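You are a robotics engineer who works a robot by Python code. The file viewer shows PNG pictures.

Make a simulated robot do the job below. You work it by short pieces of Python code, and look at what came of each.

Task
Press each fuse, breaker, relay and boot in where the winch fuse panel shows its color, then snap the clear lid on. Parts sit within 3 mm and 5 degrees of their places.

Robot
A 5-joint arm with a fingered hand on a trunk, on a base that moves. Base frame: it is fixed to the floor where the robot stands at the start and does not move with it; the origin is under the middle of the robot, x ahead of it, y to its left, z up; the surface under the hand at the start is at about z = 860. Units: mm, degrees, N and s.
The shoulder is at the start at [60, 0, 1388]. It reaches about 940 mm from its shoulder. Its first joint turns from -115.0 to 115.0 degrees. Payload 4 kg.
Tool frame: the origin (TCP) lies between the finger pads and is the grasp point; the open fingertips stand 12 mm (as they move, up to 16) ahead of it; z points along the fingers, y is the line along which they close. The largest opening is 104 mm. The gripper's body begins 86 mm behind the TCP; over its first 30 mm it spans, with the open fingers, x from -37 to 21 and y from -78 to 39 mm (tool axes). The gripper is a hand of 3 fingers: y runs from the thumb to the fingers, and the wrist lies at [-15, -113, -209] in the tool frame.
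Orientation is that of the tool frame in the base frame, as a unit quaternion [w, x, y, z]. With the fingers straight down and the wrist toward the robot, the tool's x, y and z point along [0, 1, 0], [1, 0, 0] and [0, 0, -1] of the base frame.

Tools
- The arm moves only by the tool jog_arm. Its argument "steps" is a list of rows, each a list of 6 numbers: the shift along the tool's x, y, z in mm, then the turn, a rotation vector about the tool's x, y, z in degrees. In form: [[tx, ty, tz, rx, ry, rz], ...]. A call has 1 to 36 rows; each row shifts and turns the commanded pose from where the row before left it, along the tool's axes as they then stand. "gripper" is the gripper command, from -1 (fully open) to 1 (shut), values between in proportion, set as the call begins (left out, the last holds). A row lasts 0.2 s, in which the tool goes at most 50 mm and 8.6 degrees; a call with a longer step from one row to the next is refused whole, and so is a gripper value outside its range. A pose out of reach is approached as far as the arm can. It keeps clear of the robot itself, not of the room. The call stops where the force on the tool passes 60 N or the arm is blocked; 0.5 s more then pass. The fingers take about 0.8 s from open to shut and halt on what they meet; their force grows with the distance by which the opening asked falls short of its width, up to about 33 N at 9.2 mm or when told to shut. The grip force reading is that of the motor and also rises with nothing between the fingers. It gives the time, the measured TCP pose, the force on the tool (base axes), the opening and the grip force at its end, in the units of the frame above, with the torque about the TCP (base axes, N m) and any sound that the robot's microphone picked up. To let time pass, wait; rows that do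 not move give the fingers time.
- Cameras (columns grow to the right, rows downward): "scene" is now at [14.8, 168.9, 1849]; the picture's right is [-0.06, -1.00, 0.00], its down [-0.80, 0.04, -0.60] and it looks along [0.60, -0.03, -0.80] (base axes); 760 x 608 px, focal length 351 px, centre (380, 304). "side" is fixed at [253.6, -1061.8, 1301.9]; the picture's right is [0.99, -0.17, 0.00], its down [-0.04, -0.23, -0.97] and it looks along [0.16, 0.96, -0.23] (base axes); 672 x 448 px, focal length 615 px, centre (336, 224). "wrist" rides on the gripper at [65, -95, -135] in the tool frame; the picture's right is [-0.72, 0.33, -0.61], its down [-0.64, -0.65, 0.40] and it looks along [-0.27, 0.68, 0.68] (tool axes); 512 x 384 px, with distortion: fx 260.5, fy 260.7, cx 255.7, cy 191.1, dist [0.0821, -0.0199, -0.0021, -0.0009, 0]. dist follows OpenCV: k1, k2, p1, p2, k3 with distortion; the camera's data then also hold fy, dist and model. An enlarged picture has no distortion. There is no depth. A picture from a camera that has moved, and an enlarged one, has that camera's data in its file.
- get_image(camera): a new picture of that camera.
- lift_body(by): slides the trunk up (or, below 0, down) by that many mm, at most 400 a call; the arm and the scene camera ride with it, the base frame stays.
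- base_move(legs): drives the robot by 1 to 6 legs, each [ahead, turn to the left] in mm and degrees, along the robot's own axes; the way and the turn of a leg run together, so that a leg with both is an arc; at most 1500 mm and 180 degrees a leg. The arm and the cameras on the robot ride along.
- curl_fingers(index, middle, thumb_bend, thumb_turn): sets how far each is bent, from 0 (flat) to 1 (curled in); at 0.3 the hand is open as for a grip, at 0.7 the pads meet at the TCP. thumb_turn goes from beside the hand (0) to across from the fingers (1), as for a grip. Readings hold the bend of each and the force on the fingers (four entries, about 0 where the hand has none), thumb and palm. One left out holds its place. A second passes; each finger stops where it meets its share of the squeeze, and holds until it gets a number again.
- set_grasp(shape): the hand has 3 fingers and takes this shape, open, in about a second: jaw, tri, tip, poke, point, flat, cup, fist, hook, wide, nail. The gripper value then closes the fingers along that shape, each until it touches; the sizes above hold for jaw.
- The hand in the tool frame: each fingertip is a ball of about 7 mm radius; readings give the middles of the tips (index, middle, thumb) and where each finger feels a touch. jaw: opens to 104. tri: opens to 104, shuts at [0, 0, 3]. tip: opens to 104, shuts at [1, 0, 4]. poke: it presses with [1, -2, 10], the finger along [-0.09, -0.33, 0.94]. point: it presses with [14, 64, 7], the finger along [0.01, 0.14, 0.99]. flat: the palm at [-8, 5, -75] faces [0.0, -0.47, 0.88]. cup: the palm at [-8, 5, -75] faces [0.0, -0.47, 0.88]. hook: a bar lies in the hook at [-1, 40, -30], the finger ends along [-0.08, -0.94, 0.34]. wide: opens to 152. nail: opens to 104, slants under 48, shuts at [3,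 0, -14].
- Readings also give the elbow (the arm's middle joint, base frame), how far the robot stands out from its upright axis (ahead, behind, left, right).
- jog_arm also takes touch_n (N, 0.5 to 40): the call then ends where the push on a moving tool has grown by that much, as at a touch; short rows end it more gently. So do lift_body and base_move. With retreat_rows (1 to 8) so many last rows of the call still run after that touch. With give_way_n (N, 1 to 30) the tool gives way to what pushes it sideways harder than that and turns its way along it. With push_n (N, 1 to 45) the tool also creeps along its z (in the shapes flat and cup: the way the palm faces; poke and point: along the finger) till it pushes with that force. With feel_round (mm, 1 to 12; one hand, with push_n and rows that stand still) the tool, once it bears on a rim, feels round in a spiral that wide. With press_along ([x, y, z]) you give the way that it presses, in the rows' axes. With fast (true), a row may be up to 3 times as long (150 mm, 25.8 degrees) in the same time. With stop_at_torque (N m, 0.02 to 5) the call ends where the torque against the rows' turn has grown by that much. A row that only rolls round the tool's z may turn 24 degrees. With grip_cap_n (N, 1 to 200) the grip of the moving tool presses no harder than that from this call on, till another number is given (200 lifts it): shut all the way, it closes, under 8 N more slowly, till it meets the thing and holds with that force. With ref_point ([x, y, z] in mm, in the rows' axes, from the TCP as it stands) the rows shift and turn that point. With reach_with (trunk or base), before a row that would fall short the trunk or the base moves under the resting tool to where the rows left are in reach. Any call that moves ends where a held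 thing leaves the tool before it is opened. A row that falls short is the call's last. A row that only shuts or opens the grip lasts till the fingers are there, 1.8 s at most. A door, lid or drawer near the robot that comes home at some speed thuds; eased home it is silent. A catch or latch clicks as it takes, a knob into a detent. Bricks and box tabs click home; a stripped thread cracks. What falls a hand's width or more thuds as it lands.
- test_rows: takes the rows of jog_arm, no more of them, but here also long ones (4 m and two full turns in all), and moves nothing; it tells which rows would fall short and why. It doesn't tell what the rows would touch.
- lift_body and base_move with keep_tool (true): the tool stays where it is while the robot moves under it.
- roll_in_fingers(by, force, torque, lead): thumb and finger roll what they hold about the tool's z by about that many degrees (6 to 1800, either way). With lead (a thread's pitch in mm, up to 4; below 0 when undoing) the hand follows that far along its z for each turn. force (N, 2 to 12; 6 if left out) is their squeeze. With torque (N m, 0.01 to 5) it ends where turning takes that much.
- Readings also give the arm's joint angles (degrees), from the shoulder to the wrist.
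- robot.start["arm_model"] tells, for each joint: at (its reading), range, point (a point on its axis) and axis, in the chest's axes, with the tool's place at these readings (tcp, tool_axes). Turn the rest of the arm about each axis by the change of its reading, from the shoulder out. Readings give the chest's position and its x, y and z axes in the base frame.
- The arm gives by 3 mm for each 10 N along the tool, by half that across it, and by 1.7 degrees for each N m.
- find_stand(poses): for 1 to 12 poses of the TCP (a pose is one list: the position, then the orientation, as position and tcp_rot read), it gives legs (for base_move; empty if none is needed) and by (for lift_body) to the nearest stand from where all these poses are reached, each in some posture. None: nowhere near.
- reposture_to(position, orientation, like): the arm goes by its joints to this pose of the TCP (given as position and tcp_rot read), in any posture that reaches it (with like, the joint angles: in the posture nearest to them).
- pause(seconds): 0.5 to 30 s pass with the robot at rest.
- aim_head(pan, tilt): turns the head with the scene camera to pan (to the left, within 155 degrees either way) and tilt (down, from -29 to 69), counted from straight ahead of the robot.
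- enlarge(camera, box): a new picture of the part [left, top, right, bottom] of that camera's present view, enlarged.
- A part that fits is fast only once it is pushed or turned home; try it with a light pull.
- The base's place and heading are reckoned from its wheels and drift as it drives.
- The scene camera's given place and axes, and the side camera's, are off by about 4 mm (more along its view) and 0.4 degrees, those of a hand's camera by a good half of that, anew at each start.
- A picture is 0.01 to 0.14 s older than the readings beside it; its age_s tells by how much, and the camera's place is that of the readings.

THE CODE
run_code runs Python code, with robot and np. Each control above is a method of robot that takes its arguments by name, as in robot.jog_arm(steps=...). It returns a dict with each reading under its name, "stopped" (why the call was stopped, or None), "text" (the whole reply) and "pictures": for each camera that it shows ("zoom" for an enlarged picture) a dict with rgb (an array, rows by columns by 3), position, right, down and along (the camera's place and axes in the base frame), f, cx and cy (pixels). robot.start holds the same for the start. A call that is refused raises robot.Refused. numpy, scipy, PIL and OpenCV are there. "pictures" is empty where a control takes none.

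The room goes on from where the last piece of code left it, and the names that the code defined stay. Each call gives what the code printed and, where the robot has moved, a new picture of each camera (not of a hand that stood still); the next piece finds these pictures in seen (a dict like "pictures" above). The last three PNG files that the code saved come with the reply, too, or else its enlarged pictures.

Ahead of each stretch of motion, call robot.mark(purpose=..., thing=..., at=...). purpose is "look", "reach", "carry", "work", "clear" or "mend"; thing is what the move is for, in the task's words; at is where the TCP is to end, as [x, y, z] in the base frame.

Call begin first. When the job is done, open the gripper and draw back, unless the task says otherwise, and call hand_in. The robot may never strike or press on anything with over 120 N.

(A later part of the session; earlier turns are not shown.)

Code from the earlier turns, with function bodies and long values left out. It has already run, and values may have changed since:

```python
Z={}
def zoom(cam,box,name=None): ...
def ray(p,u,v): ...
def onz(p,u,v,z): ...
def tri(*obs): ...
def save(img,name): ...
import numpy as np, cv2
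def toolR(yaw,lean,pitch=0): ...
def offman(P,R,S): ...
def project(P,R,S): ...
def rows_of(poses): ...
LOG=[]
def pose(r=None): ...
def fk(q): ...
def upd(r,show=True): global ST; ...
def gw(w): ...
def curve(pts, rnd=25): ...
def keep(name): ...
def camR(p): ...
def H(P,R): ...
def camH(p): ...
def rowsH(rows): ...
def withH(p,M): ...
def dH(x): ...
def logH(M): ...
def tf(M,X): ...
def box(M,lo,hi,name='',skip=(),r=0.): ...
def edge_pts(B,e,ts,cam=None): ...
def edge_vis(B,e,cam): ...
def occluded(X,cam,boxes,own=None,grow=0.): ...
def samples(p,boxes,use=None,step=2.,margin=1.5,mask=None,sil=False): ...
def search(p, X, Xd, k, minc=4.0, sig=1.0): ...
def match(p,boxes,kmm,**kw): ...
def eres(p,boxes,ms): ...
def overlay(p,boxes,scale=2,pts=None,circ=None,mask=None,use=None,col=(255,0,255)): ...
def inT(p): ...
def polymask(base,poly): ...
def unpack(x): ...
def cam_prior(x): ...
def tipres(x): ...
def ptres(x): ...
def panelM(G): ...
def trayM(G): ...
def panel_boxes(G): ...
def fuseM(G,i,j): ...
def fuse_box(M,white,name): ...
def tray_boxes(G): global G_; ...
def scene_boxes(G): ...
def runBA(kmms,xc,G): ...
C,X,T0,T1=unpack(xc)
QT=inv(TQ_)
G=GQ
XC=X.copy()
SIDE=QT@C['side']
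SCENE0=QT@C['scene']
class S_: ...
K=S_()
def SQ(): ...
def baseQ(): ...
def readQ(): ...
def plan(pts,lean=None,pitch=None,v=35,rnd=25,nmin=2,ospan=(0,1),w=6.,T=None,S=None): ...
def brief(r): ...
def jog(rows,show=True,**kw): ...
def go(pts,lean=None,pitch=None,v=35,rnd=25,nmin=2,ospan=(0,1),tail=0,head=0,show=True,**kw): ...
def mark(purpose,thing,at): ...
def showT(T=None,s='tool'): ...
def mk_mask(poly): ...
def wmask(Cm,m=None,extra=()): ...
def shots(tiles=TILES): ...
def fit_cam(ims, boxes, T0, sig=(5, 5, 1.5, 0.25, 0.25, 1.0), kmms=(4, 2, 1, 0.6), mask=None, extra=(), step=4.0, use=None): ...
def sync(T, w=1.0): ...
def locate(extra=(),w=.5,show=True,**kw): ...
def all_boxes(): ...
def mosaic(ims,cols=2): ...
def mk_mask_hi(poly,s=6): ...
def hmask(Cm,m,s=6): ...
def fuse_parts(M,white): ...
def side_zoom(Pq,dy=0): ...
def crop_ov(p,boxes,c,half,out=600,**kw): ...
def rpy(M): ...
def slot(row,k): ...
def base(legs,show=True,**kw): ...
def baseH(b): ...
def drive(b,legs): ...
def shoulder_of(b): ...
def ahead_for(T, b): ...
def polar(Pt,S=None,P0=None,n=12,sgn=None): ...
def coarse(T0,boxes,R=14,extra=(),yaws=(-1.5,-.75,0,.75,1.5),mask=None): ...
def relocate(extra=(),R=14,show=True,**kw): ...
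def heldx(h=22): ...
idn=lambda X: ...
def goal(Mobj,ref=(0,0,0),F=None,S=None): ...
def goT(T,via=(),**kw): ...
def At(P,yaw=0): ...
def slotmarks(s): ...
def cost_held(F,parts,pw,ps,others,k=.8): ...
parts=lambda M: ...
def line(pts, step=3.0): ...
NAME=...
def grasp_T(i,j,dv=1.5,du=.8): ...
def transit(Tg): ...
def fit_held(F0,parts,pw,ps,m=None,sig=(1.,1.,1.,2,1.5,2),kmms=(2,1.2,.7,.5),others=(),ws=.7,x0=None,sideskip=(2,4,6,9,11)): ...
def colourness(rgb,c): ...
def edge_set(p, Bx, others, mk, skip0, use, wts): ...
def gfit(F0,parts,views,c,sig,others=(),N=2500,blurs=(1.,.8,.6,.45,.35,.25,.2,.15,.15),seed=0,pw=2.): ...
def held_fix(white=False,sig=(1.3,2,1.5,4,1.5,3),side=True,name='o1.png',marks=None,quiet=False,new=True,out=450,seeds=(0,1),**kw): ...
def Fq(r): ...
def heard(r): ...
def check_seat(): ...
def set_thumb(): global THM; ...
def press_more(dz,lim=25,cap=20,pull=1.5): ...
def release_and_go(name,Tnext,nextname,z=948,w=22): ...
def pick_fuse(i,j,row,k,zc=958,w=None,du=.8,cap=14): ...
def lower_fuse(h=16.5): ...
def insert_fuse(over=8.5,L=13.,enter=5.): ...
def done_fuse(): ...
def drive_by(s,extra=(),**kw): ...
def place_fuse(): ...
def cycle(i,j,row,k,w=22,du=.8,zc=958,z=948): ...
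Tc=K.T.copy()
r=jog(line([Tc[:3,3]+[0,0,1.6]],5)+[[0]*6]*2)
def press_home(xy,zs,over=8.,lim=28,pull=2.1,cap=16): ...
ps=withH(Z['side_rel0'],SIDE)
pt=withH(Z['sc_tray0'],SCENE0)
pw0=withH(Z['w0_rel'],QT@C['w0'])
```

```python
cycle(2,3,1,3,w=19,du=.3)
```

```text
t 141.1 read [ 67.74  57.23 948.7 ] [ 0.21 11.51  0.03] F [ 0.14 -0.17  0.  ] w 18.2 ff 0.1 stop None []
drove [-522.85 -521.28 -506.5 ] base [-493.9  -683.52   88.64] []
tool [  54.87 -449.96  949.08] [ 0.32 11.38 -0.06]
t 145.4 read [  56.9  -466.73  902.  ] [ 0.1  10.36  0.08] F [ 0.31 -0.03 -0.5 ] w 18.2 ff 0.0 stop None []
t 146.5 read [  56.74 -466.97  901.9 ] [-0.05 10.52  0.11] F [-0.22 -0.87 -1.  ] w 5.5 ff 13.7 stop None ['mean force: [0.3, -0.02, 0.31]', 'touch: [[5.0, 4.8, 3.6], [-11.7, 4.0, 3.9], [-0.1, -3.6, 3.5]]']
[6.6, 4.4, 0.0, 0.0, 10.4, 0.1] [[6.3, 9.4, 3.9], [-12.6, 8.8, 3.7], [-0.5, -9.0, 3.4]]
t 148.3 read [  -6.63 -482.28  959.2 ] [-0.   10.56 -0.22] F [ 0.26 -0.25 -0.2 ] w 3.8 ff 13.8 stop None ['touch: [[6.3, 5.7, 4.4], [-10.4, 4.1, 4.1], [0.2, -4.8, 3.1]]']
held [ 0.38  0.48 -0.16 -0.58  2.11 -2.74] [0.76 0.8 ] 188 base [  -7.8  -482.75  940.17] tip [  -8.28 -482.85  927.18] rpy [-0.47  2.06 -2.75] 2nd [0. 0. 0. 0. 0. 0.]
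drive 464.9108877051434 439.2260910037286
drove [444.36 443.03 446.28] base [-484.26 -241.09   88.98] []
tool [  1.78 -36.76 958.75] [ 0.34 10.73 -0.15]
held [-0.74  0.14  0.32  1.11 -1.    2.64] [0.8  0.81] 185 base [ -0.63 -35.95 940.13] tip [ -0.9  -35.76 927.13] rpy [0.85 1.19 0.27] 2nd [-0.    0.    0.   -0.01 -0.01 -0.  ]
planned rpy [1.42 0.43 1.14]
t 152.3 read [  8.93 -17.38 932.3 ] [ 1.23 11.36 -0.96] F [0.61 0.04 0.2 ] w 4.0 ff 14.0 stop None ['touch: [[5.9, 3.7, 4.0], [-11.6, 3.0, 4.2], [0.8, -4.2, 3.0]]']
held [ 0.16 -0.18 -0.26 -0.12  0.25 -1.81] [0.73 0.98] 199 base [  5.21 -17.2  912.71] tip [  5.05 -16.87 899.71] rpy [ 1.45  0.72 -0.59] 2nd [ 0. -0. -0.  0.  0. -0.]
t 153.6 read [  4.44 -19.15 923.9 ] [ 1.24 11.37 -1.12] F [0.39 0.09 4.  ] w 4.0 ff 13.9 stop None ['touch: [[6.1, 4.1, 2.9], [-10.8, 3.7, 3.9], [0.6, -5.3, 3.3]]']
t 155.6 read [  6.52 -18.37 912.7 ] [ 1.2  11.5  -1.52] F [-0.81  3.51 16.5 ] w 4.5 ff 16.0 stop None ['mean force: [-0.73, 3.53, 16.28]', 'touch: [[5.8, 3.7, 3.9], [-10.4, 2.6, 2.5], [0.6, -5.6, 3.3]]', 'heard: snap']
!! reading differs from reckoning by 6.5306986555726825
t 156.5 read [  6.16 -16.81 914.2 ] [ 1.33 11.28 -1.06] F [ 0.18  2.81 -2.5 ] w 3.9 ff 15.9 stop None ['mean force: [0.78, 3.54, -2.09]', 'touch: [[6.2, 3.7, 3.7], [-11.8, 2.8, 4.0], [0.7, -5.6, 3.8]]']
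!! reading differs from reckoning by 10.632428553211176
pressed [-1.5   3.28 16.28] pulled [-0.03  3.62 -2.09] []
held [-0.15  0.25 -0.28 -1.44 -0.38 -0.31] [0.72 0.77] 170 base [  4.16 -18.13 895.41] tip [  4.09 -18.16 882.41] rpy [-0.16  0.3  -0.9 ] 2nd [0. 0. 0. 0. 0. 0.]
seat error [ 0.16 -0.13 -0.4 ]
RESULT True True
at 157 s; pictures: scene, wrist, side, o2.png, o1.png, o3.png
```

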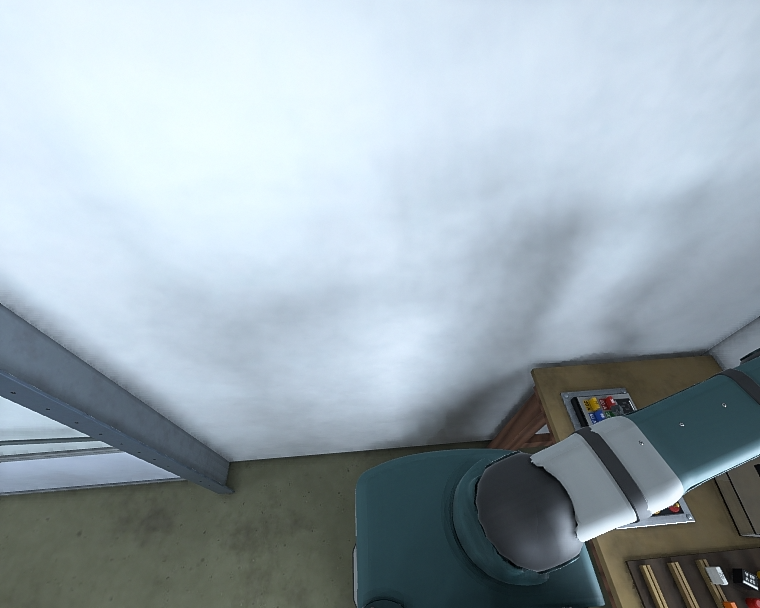

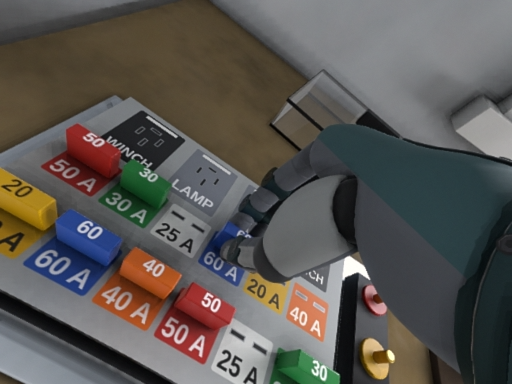

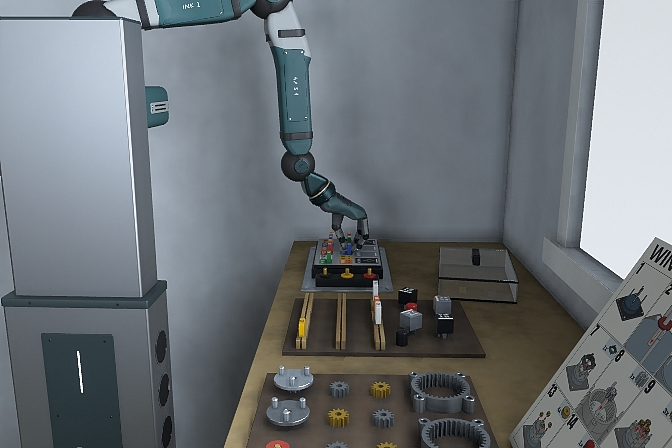

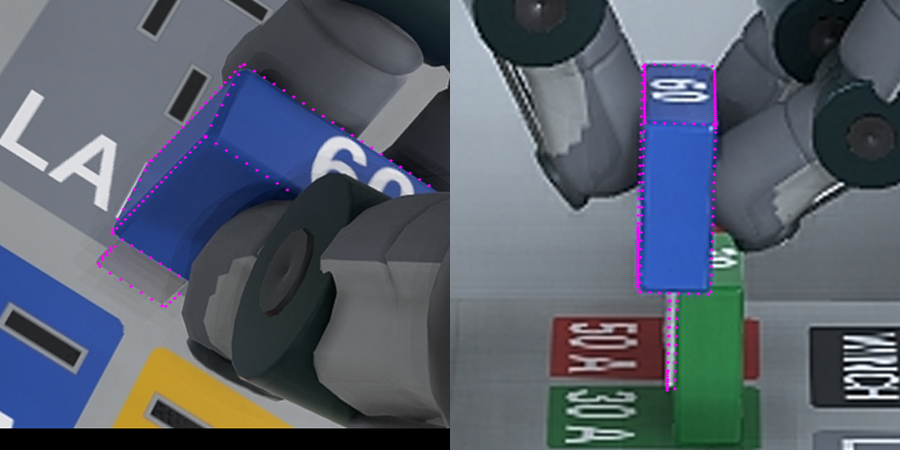

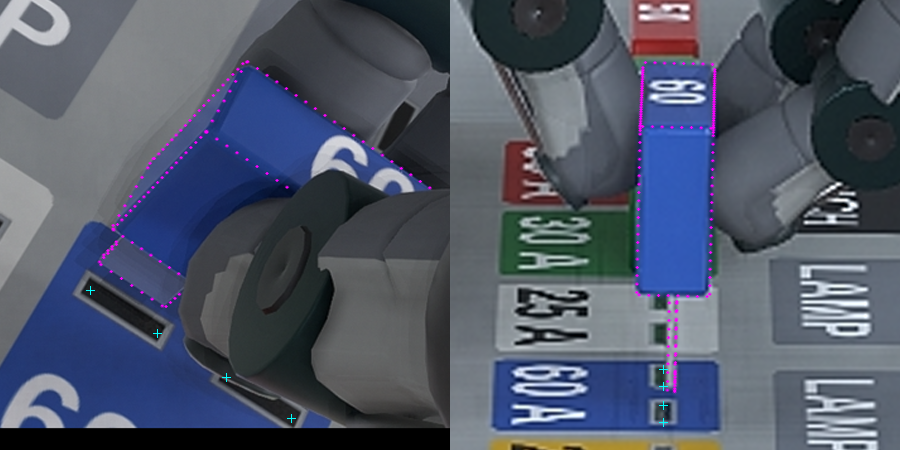

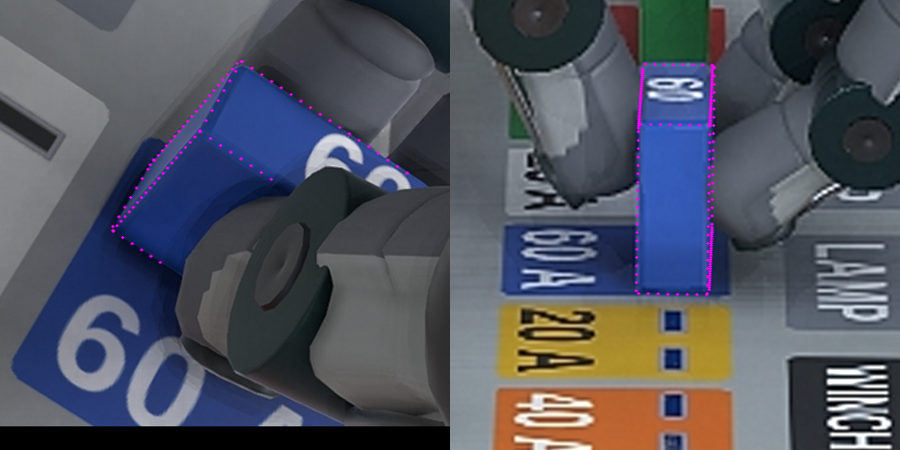

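```python
src=open('lib15.py').read();i0=src.index('def pick_fuse');i1=src.index('def lower_fuse')
exec(src[i0:i1].replace('.8*(s2-s)','.5*(s2-s)'))
cycle(0,3,1,4)
```

```text
t 158.8 read [-67.22 -43.83 948.8 ] [-0.15 11.76  0.04] F [ 0.07 -0.29  0.7 ] w 22.6 ff 0.0 stop None []
drove [-423.08 -421.81 -417.71] base [-489.69 -660.63   89.32] []
tool [ -73.72 -460.7   947.93] [ 0.28 11.58  0.15]
t 162.7 read [ -74.44 -465.59  901.1 ] [ 0.11 11.41  0.15] F [ 0.01  0.41 -0.6 ] w 22.6 ff 0.1 stop None []
t 164.0 read [ -74.   -465.69  901.3 ] [ 0.11 11.41  0.15] F [ 1.21  0.08 -0.4 ] w 7.3 ff 14.0 stop None ['mean force: [0.33, -0.21, 0.12]', 'touch: [[5.5, 4.3, 4.0], [-11.2, 3.9, 4.5], [-0.2, -4.7, 1.9]]']
[7.8, 4.2, 0.1, 0.0, 11.1, 0.1] [[6.4, 8.5, 4.4], [-11.3, 9.3, 4.2], [0.5, -10.2, 2.4]]
t 166.0 read [   2.12 -444.77  958.9 ] [ 0.14 11.55 -0.25] F [-0.49 -0.53  0.6 ] w 6.9 ff 14.2 stop None ['touch: [[5.5, 4.2, 4.4], [-10.9, 3.8, 3.9], [-0.8, -5.4, 2.7]]']
held [ 0.01  0.14  0.26  1.22 -0.46  0.78] [0.88 0.88] 195 base [  -0.01 -445.72  939.53] tip [   0.08 -445.45  926.53] rpy [ 1.21 -0.41  0.82] 2nd [0. 0. 0. 0. 0. 0.]
drive 391.9829464713802 413.0579330026446
drove [402.52 401.31 395.95] base [-486.73 -267.67   89.48] []
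tool [  5.43 -50.08 957.49] [ 0.26 11.41 -0.24]
held [-0.51  0.1   0.04 -1.18 -0.51 -2.14] [0.84 0.92] 212 base [  3.48 -50.03 938.95] tip [  3.69 -50.03 925.95] rpy [ 0.01 -0.95 -1.2 ] 2nd [ 0.   -0.   -0.01  0.01  0.02 -0.  ]
planned rpy [-0.86 -0.21 -0.64]
t 169.4 read [  7.68 -55.2  933.3 ] [ 0.75 10.72  0.53] F [-0.5   0.39 -0.6 ] w 6.2 ff 14.3 stop None ['touch: [[4.9, 4.1, 3.9], [-10.8, 4.0, 4.0], [0.3, -4.8, 2.4]]']
held [-0.12  0.07  0.3  -0.22 -0.27  0.5 ] [0.79 0.95] 211 base [  4.67 -55.02 913.46] tip [  4.77 -55.23 900.46] rpy [-0.9  -0.44 -0.24] 2nd [-0.01  0.    0.    0.01  0.01 -0.04]
t 171.0 read [  5.24 -54.18 926.4 ] [ 0.72 10.81  0.46] F [-0.49 -0.53 -0.8 ] w 6.2 ff 14.2 stop stopped in row 5: the force on the tool changed by as much as was asked; the commanded pose now lies on the row's line, as far along as the tool got ['touch: [[5.0, 3.5, 4.3], [-11.0, 4.3, 3.8], [-0.5, -5.0, 2.2]]', "stopped in row 5: the force on the tool changed by as much as was asked; the commanded pose now lies on the row's line, as far along as the tool got"]
met the face
held [ 0.01  0.01 -0.31 -0.19 -0.4  -0.42] [0.82 0.98] 210 base [  3.8  -54.12 905.86] tip [  3.98 -54.35 892.87] rpy [-1.04 -0.8  -0.63] 2nd [0. 0. 0. 0. 0. 0.]
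seat error [-0.2  -0.12 10.05]
RESULT False False
at 171 s; pictures: scene, wrist, side, o2.png, o1.png, o3.png
```

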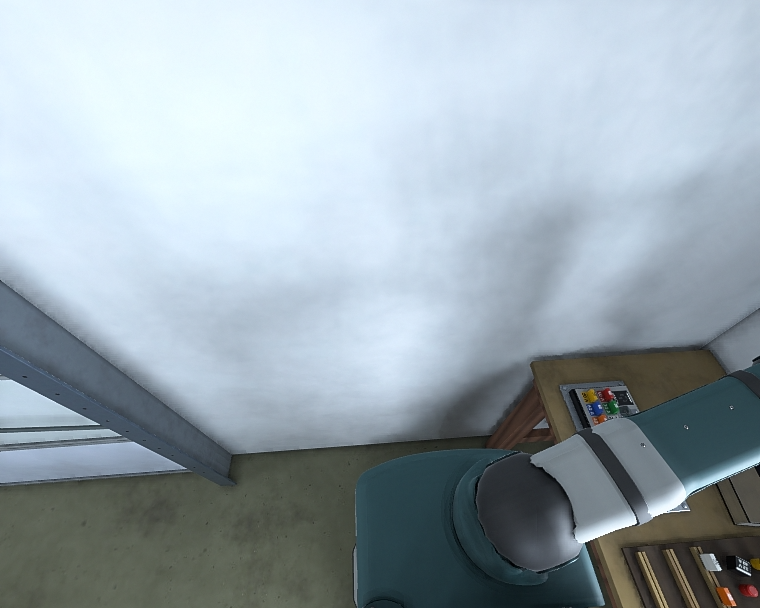

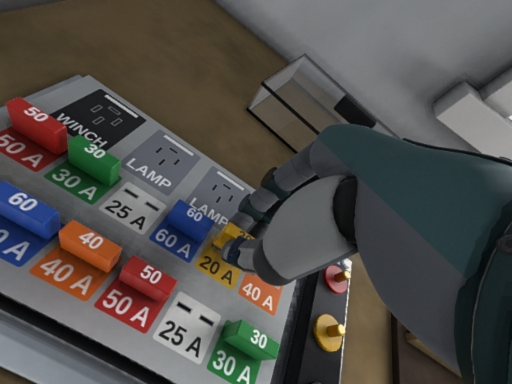

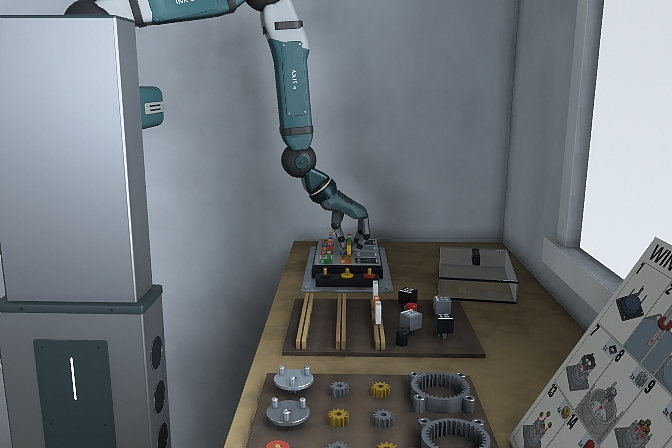

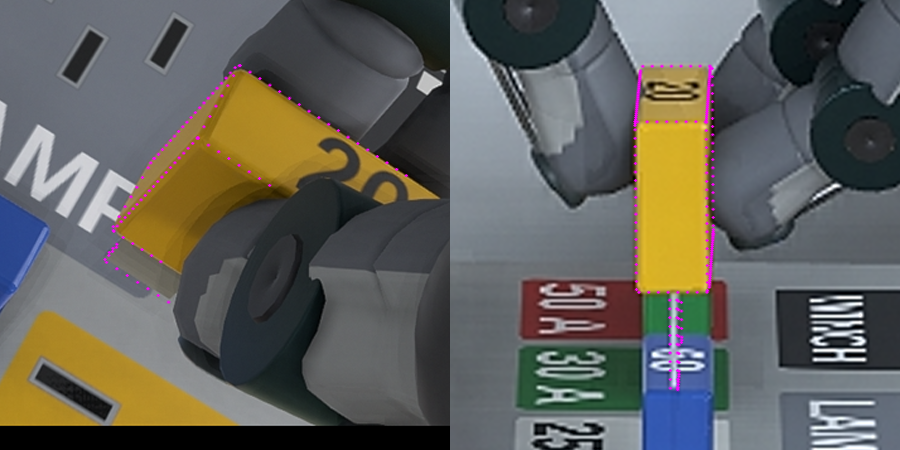

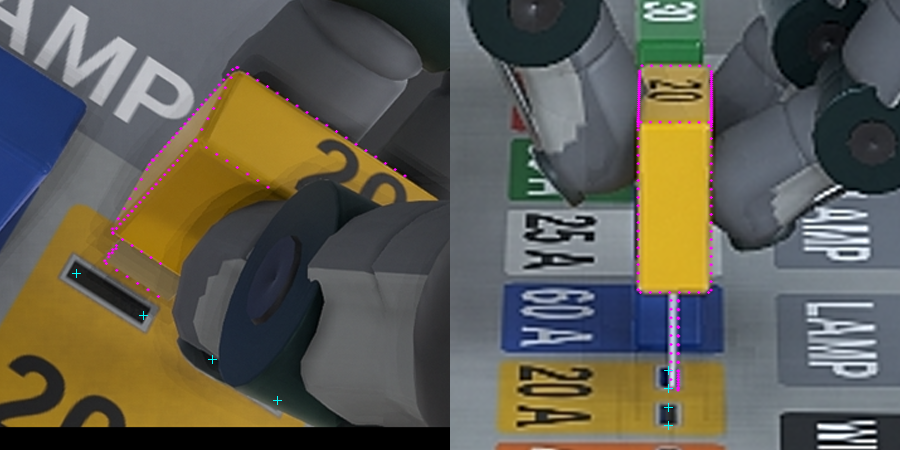

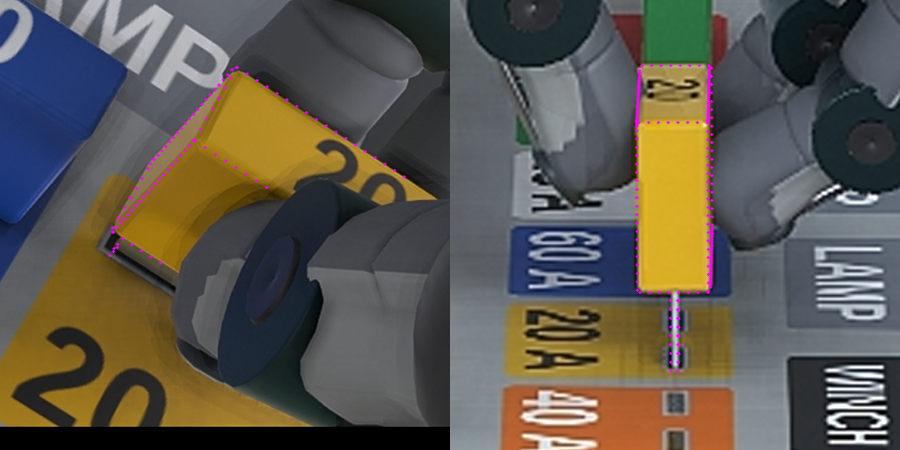

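```python
def insert_fuse(over=8.,L=13.,enter=4.):
    M=K.T@K.F;tip=tf(M,[0,0,-L])[0];d=np.array([K.sl[0]+.1-tip[0],K.sl[1]-tip[1],0]);p0=K.T[:3,3].copy();zs=p0[2]-(M[2,3]-G['pz'])
    assert np.hypot(*d[:2])<2.4 and np.abs(rpy(M)).max()<3.2,'not lined up'
    xy=(p0+d)[:2];mark('work',K.nm,[*xy,zs])
    r=jog(line([[*xy,p0[2]-1],[*xy,zs+L-enter]],2.5),touch_n=7)
    if r['stopped'] and K.T[2,3]>zs+L-2.: print('met the face');return False
    return press_home(xy,zs,over)
M=K.T@K.F;p0=K.T[:3,3].copy()
ok=press_home(p0[:2],p0[2]-(M[2,3]-G['pz']));set_thumb();print('RESULT',ok,check_seat())
```

```text
t 173.2 read [  6.65 -54.62 913.2 ] [ 0.72 10.83  0.3 ] F [ 0.34  1.62 12.5 ] w 6.8 ff 16.2 stop None ['mean force: [0.23, 0.64, 12.01]', 'touch: [[6.1, 3.2, 4.2], [-10.9, 3.5, 3.0], [-0.2, -4.8, 2.3]]', 'heard: snap']
!! reading differs from reckoning by 6.9427679799588
t 174.2 read [  5.81 -54.51 914.9 ] [ 0.83 10.63  0.59] F [ 1.74  1.34 -4.2 ] w 6.3 ff 15.7 stop None ['mean force: [1.99, -0.64, -4.44]', 'touch: [[6.4, 4.8, 3.6], [-10.8, 4.4, 2.8], [-0.6, -4.4, 2.4]]']
!! reading differs from reckoning by 7.274213216678551
pressed [ 0.08  0.68 12.01] pulled [ 2.08 -0.16 -4.44] []
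held [ 0.36 -0.15 -0.56  0.7   0.03 -0.07] [0.79 0.87] 187 base [  4.11 -54.12 895.41] tip [  4.26 -54.2  882.41] rpy [-0.36 -0.69 -0.74] 2nd [0. 0. 0. 0. 0. 0.]
seat error [ 0.11 -0.12 -0.4 ]
RESULT True True
at 174 s; pictures: scene, wrist, side, o3.png
```

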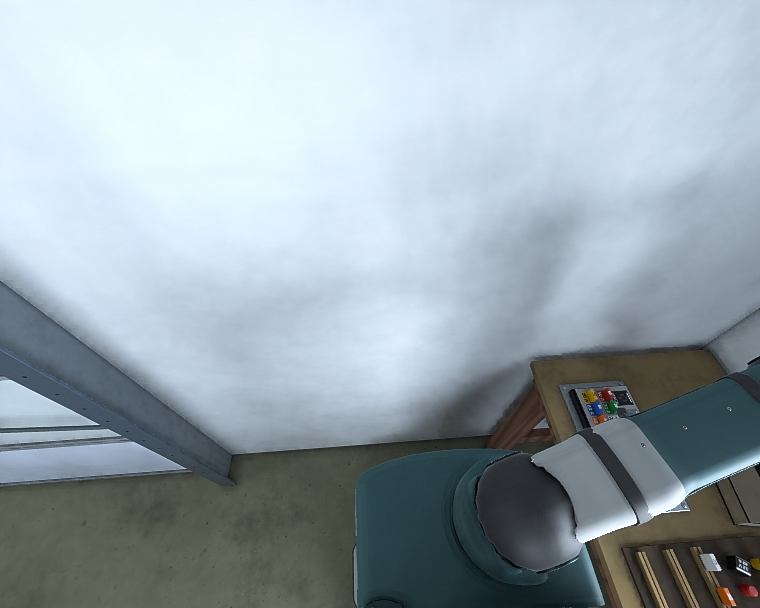

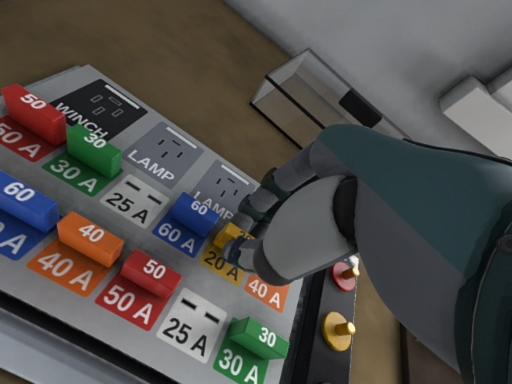

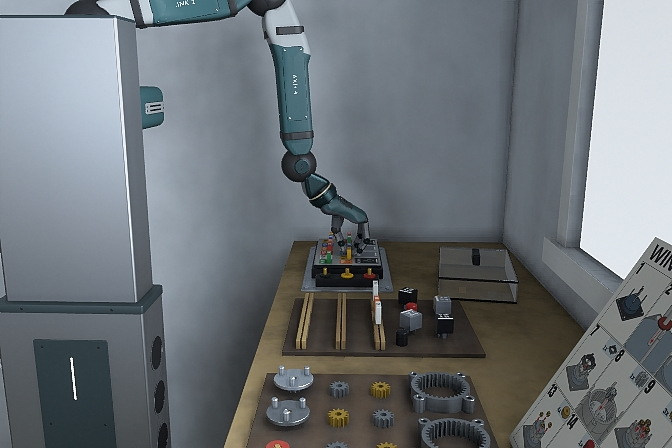

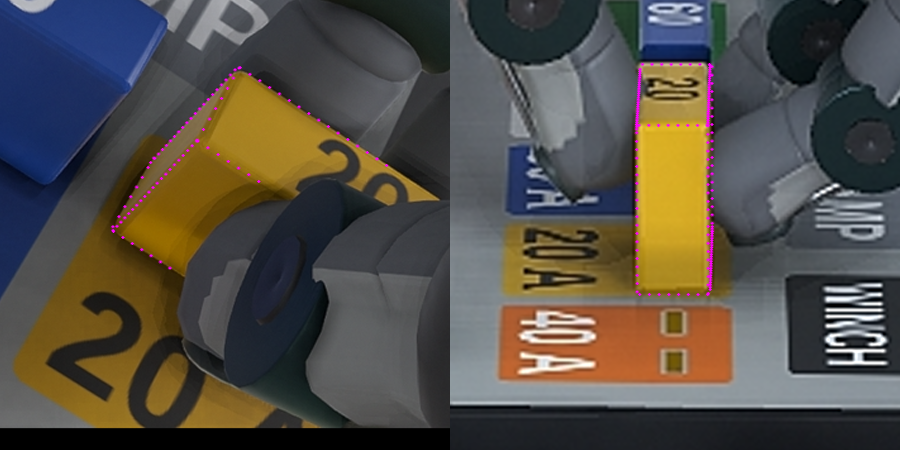

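```python
cycle(2,1,1,5,w=20,du=.5)
```

```text
t 177.1 read [ 58.53 -37.5  951.1 ] [ 0.04 11.36 -0.07] F [ 0.46 -0.2   0.3 ] w 20.7 ff 0.1 stop None []
drove [-313.5  -312.56 -310.16] base [-491.01 -575.96   89.14] []
tool [  55.76 -346.8   950.59] [-0.06 11.38 -0.2 ]
t 180.7 read [  54.74 -348.58  900.8 ] [-0.2  11.36 -0.04] F [-0.05  0.19  0.5 ] w 20.7 ff 0.0 stop None []
t 182.2 read [  54.99 -348.73  900.7 ] [-0.3  11.3  -0.12] F [0.92 0.01 0.4 ] w 7.3 ff 13.9 stop None ['mean force: [0.52, -0.3, 0.27]', 'touch: [[7.0, 3.2, 3.4], [-10.8, 4.6, 3.8], [-0.3, -6.8, 1.4]]']
[8.5, 4.0, 0.1, 0.1, 11.3, 0.1] [[7.4, 7.1, 4.3], [-11.2, 9.4, 3.0], [0.0, -11.8, 1.5]]
t 183.8 read [   1.84 -363.27  958.7 ] [-0.11 11.29 -0.13] F [-0.92 -0.01  0.4 ] w 6.1 ff 13.7 stop None ['touch: [[4.4, 2.9, 3.8], [-11.0, 3.5, 2.6], [0.4, -6.5, 2.3]]']
held [-0.68 -0.39  0.14 -1.49 -0.9   1.47] [0.9  0.89] 193 base [   0.24 -364.73  939.62] tip [   0.39 -365.06  926.62] rpy [-1.46 -0.64  1.51] 2nd [0. 0. 0. 0. 0. 0.]
drive 275.1496362860036 267.98512073647896
drove [271.57 270.75 267.24] base [-486.5  -307.35   89.13] []
tool [  6.95 -95.37 957.9 ] [-0.21 11.38 -0.  ]
held [-0.34  0.15  0.22 -0.32 -0.79  0.65] [0.94 0.85] 197 base [  4.6  -97.41 940.04] tip [  4.89 -97.81 927.05] rpy [-1.77 -1.26  2.03] 2nd [-0.01 -0.    0.03  0.03 -0.03  0.06]
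planned rpy [-0.07 -0.02 -0.05]
t 186.9 read [  7.59 -87.3  930.7 ] [-2.12 12.94  1.28] F [ 0.32 -0.03  0.9 ] w 5.9 ff 14.0 stop None ['touch: [[5.9, 1.8, 4.2], [-11.4, 3.4, 3.4], [0.3, -5.7, 1.7]]']
held [-0.13  0.03 -0.14  0.48  0.04  1.14] [0.88 0.81] 186 base [  3.91 -88.94 913.03] tip [  3.86 -88.86 900.03] rpy [0.39 0.24 1.25] 2nd [ 0. -0. -0.  0.  0. -0.]
t 188.1 read [  7.84 -89.51 923.8 ] [-2.12 12.94  1.28] F [-1.21 -0.08  3.  ] w 6.1 ff 15.0 stop None ['touch: [[6.3, 3.0, 3.7], [-11.0, 3.3, 3.0], [-0.1, -5.9, 2.5]]']
t 190.1 read [  7.73 -87.78 912.5 ] [-2.22 13.13  1.15] F [-1.38 -0.23 16.1 ] w 5.6 ff 15.9 stop None ['mean force: [-2.22, 0.84, 16.26]', 'touch: [[4.7, 2.2, 3.8], [-10.5, 3.0, 2.3], [0.3, -6.7, 1.9]]', 'heard: snap']
!! reading differs from reckoning by 6.811375134544688
t 191.0 read [  7.38 -87.15 914.3 ] [-2.09 12.83  1.51] F [ 0.12  0.34 -2.2 ] w 5.1 ff 15.2 stop None ['mean force: [0.7, 0.96, -1.44]', 'touch: [[5.2, 3.5, 3.9], [-11.3, 3.1, 4.3], [0.2, -5.9, 2.7]]']
!! reading differs from reckoning by 9.485538233262172
pressed [-2.35  0.3  16.26] pulled [ 0.46  1.1  -1.44] []
held [-0.33 -0.17  0.34 -0.18  0.22 -1.38] [0.87 0.77] 160 base [  4.17 -89.99 895.48] tip [  4.05 -89.93 882.48] rpy [ 0.25  0.54 -0.11] 2nd [0. 0. 0. 0. 0. 0.]
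seat error [ 0.17  0.01 -0.33]
RESULT False True
at 191 s; pictures: scene, wrist, side, o2.png, o1.png, o3.png
```

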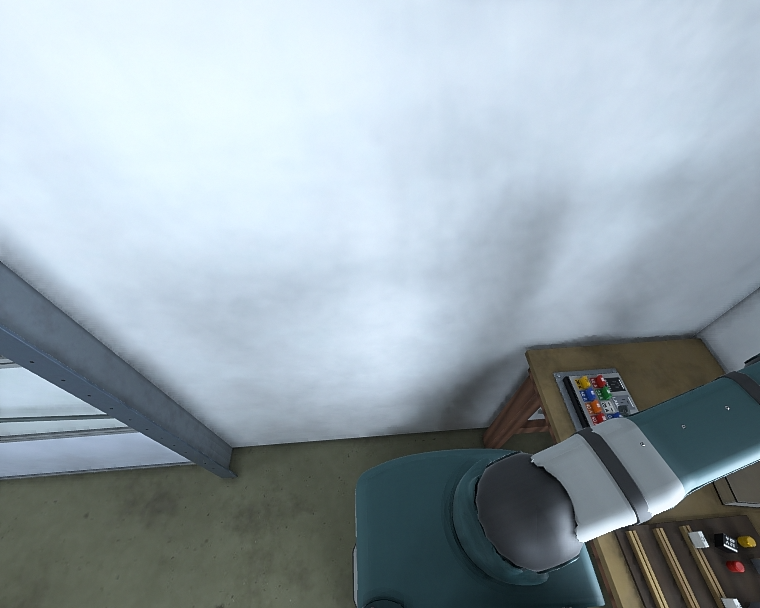

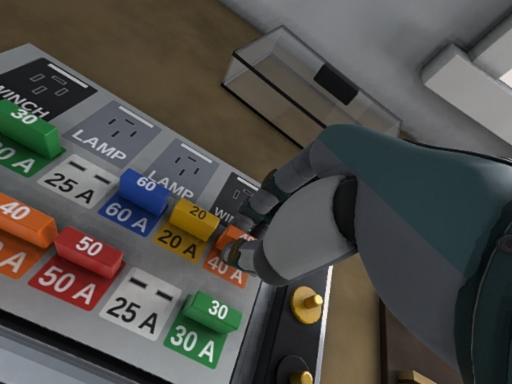

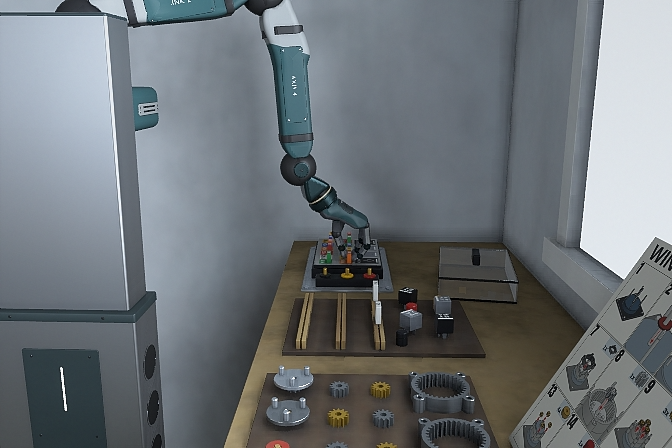

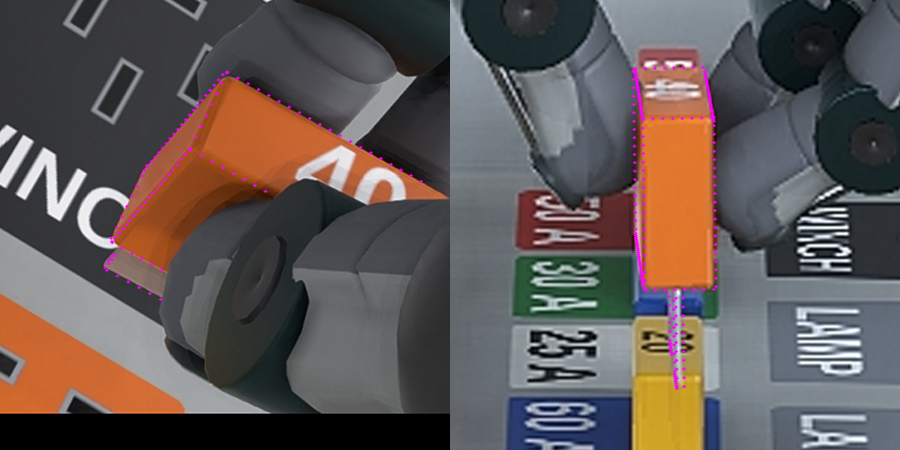

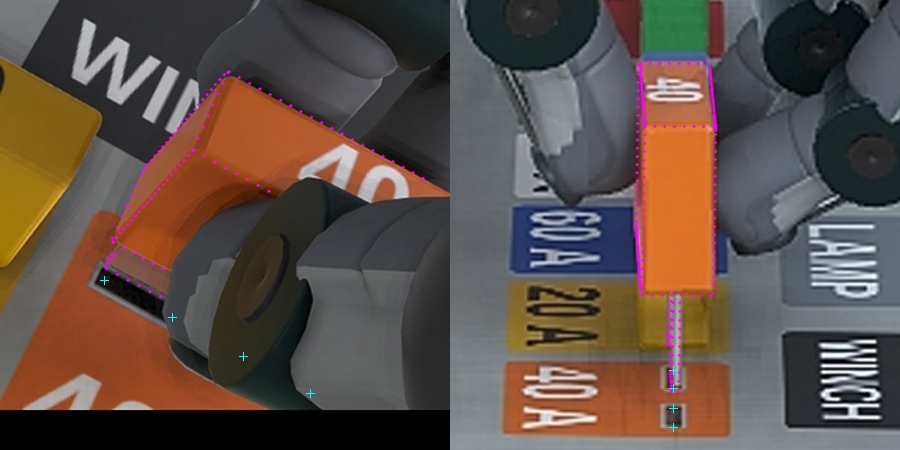

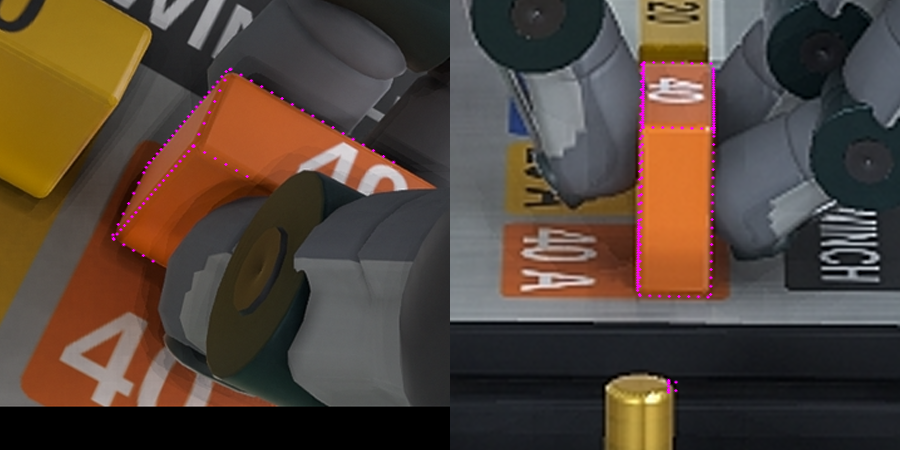

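```python
Tc=K.T.copy();mark('work',K.nm,Tc[:3,3])
r=jog(line([Tc[:3,3]+[0,0,1.3]],5)+[[0]*6]*2);print(Fq(r),heard(r));K.T=Tc
assert Fq(r)[2]<-2 and not heard(r)
press_home.__defaults__=(8.,28,2.6,16)
sd=withH(seen['side'],SIDE);b=baseQ();print('base',b)
for nm,(u,v) in dict(low_front=(167,420),low_rear=(138,420),collar=(157,295),up_front=(128,16),up_rear=(108,14),chest=(158,100)).items():
    o,d=ray(sd,u,v);print(nm,[np.round(o+d*(b[1]+x-o[1])/d[1]-[b[0],b[1],0]) for x in(-286,-200,-130,0,200)])
done_fuse();release_and_go(K.nm,grasp_T(2,0,dv=1.,du=.5),NAME['w'],w=20,z=950)
pick_fuse(2,0,1,2,zc=968,du=.5)
```

```text
t 191.7 read [  7.48 -87.82 914.7 ] [-2.19 12.92  1.45] F [-1.25  0.93 -5.2 ] w 5.0 ff 16.1 stop None ['mean force: [-0.42, 0.91, -4.84]', 'touch: [[5.3, 2.7, 4.0], [-10.6, 3.4, 3.4], [0.5, -6.3, 2.8]]']
[-0.62  0.79 -4.84] []
base [-486.18 -307.49   89.14]
low_front [array([ 214., -286.,  794.]), array([ 186., -200.,  742.]), array([ 163., -130.,  700.]), array([121.,   0., 621.]), array([ 56., 200., 500.])]
low_rear [array([ 170., -286.,  793.]), array([ 137., -200.,  741.]), array([ 111., -130.,  699.]), array([ 62.,   0., 620.]), array([-14., 200., 499.])]
collar [array([ 211., -286.,  994.]), array([ 183., -200.,  963.]), array([ 160., -130.,  938.]), array([118.,   0., 890.]), array([ 52., 200., 817.])]
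up_front [array([ 198., -286., 1378.]), array([ 168., -200., 1386.]), array([ 144., -130., 1393.]), array([  99.,    0., 1405.]), array([  30.,  200., 1424.])]
up_rear [array([ 172., -286., 1381.]), array([ 139., -200., 1389.]), array([ 113., -130., 1396.]), array([  64.,    0., 1408.]), array([ -11.,  200., 1428.])]
chest [array([ 230., -286., 1271.]), array([ 204., -200., 1268.]), array([ 183., -130., 1266.]), array([ 143.,    0., 1261.]), array([  82.,  200., 1254.])]
t 194.6 read [ 60.5  -73.92 953.2 ] [ 0.05 11.61 -0.11] F [ 0.75 -0.54  0.2 ] w 20.8 ff 0.0 stop None []
drove [-216.18 -215.53 -211.73] base [-489.27 -519.83   89.16] []
tool [  56.62 -287.51  953.08] [-0.01 11.66 -0.22]
t 198.0 read [  55.96 -291.99  912.  ] [-0.16 11.39 -0.17] F [ 0.09 -0.8   1.1 ] w 20.8 ff 0.1 stop None []
t 199.1 read [  55.55 -292.4   912.1 ] [-0.16 11.39 -0.17] F [ 1.33 -0.81  0.4 ] w 6.3 ff 14.7 stop None ['mean force: [0.27, -0.27, 0.32]', 'touch: [[5.4, 2.1, 4.2], [-11.3, 3.4, 4.6], [-0.2, -6.6, 2.5]]']
[2.3, 2.4, 0.1, 0.0, 4.2, 0.0] [[6.7, 8.1, 3.7], [-10.9, 8.1, 4.0], [0.4, -12.7, 3.2]]
Traceback (most recent call last):
  File "code52", line 10, in <module>
    pick_fuse(2,0,1,2,zc=968,du=.5)
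    ~~~~~~~~~^^^^^^^^^^^^^^^^^^^^^^
AssertionError: no grip
at 199 s; pictures: scene, wrist, side, 719_zoom.png, 720_zoom.png, 721_zoom.png
```

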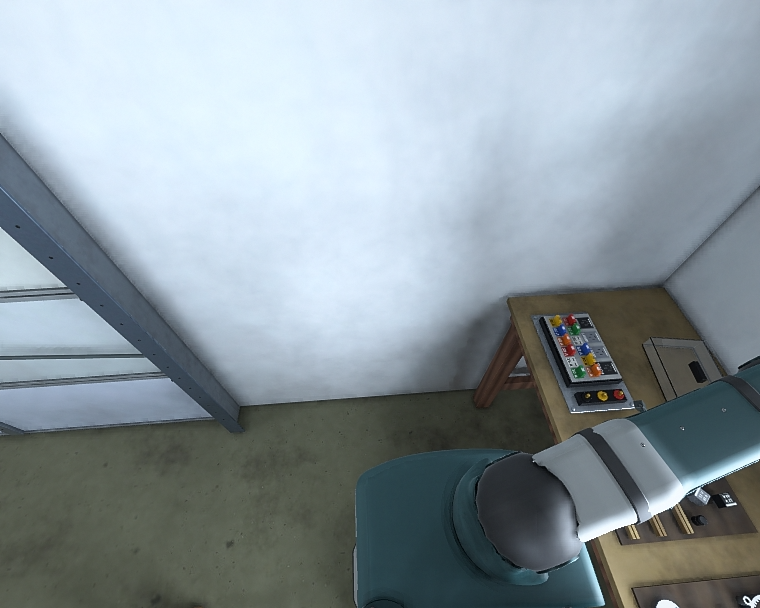

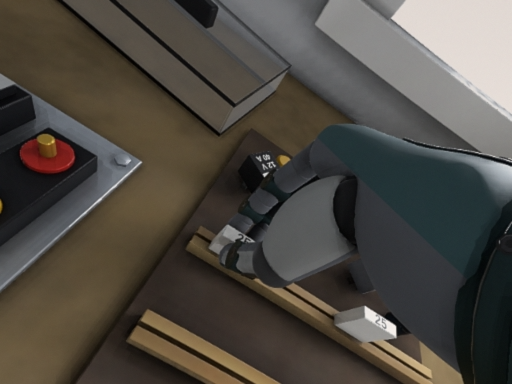

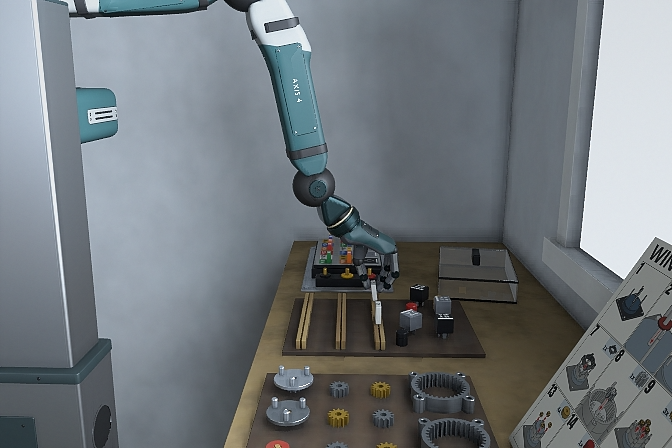

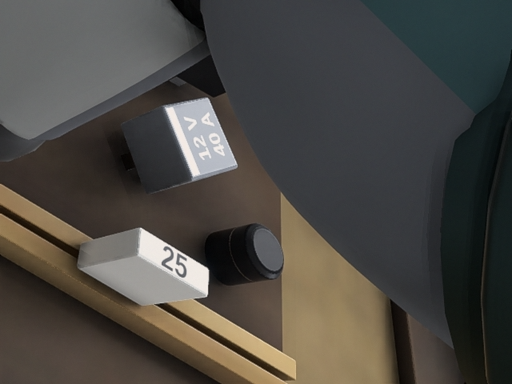

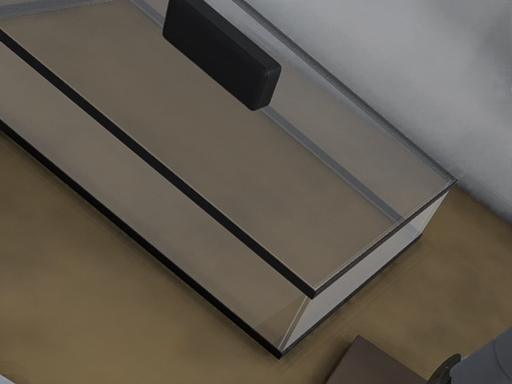

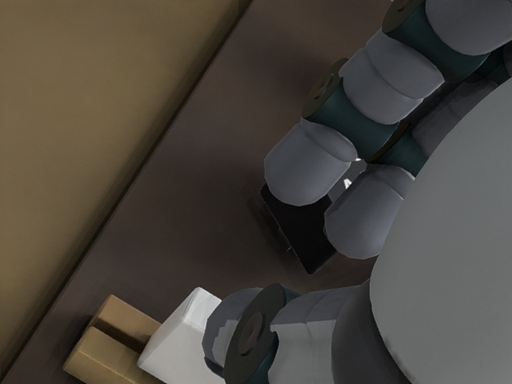

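```python
print(LOG[-1]['finger forces'],LOG[-2]['wrist_force'],LOG[-2]['finger forces'],heard(LOG[-1]),heard(LOG[-2]))
a=zoom('side',[355,255,467,330]);b=zoom('wrist',[205,120,325,210])
save(mosaic([cv2.resize(a['rgb'],None,fx=1.3,fy=1.3),cv2.resize(b['rgb'],None,fx=1.5,fy=1.5)]),'o1.png')
```

```text
[2.3, 2.4, 0.1, 0.0, 4.2, 0.0] [-0.1, -0.8, 1.1] [0.0, 0.1, 0.1, 0.0, 0.1, 0.0] [] []
at 199 s; pictures: o1.png
```

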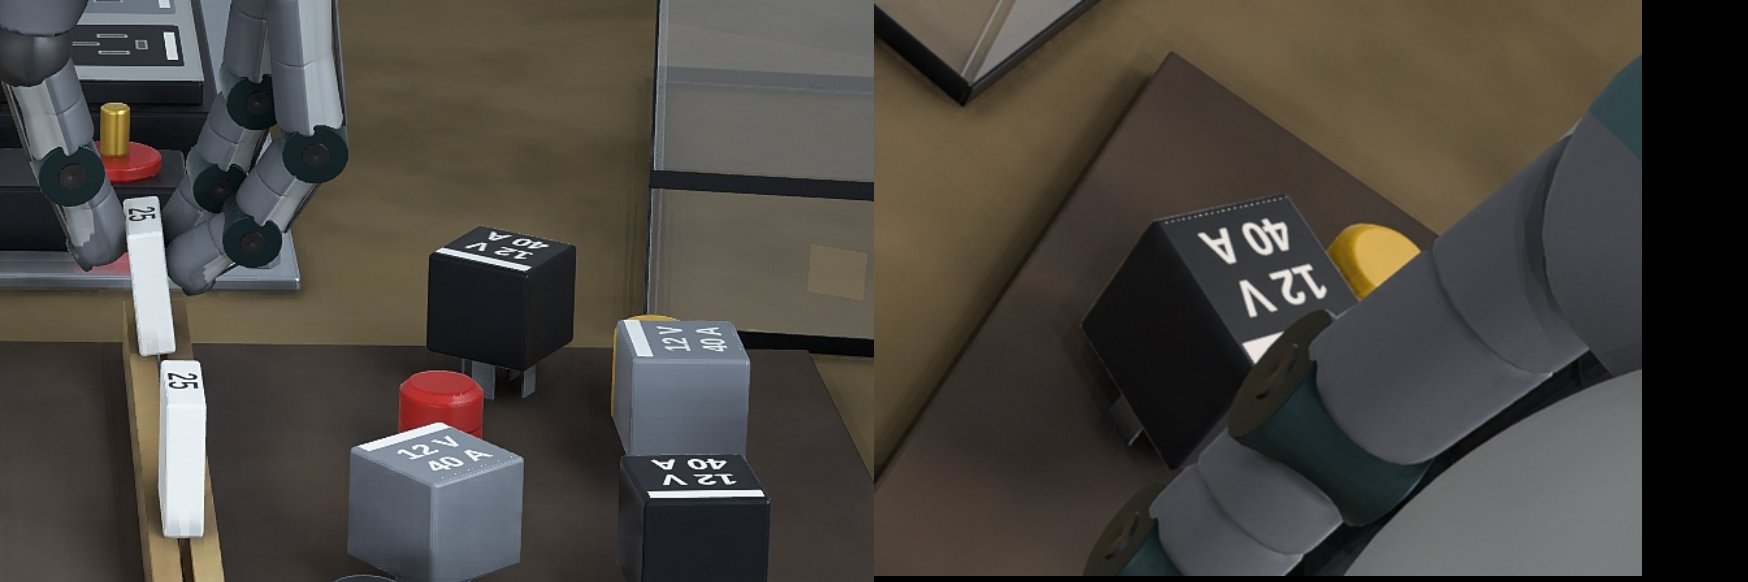

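```python
Th=H([56.62,-287.51,953.08],toolR(-.01,11.66,-.22))
def relay_box(M,name='relay'): return box(M,[-14,-14,0],[14,14,25.5],name,r=1.)
old=relay_box(At([116.7,-303.9,879.3],-122.5))
save(mosaic([overlay(withH(K.ims[5],Th@XC),[old],scale=2),overlay(withH(a,SIDE),[old],scale=1.3)]),'o1.png')
locate(heldx(32),kmms=(2.5,1.2,.6))
pa=withH(a,SIDE);pb=withH(b,K.T@XC)
print('far corner',tri((pa,483/1.3,226/1.3),(pb,(1157-874)/1.5,222/1.5)),'right corner',tri((pa,576/1.3,246/1.3),(pb,(1288-874)/1.5,196/1.5)))
print([ (r['t'],r.get('mean force'),r['wrist_force']) for r in LOG[-4:]])
```

```text
fix [-0.62 -0.9   0.51  0.28 -0.08 -0.12] (611, 0.067, 0.8)
tool [  55.02 -292.84  912.3 ] [-0.14 11.57 -0.08]
far corner (array([ 138.08, -267.54,  904.24]), array([0.15, 0.15])) right corner (array([ 159.89, -282.41,  904.25]), array([0.14, 0.14]))
[(194.6, None, [0.6, -0.7, 0.2]), (196.8, None, [0.8, 0.6, -0.3]), (198.0, None, [-0.1, -0.8, 1.1]), (199.1, [0.27, -0.27, 0.32], [1.1, -1.1, 0.4])]
at 199 s; pictures: none, as the robot has not moved
```

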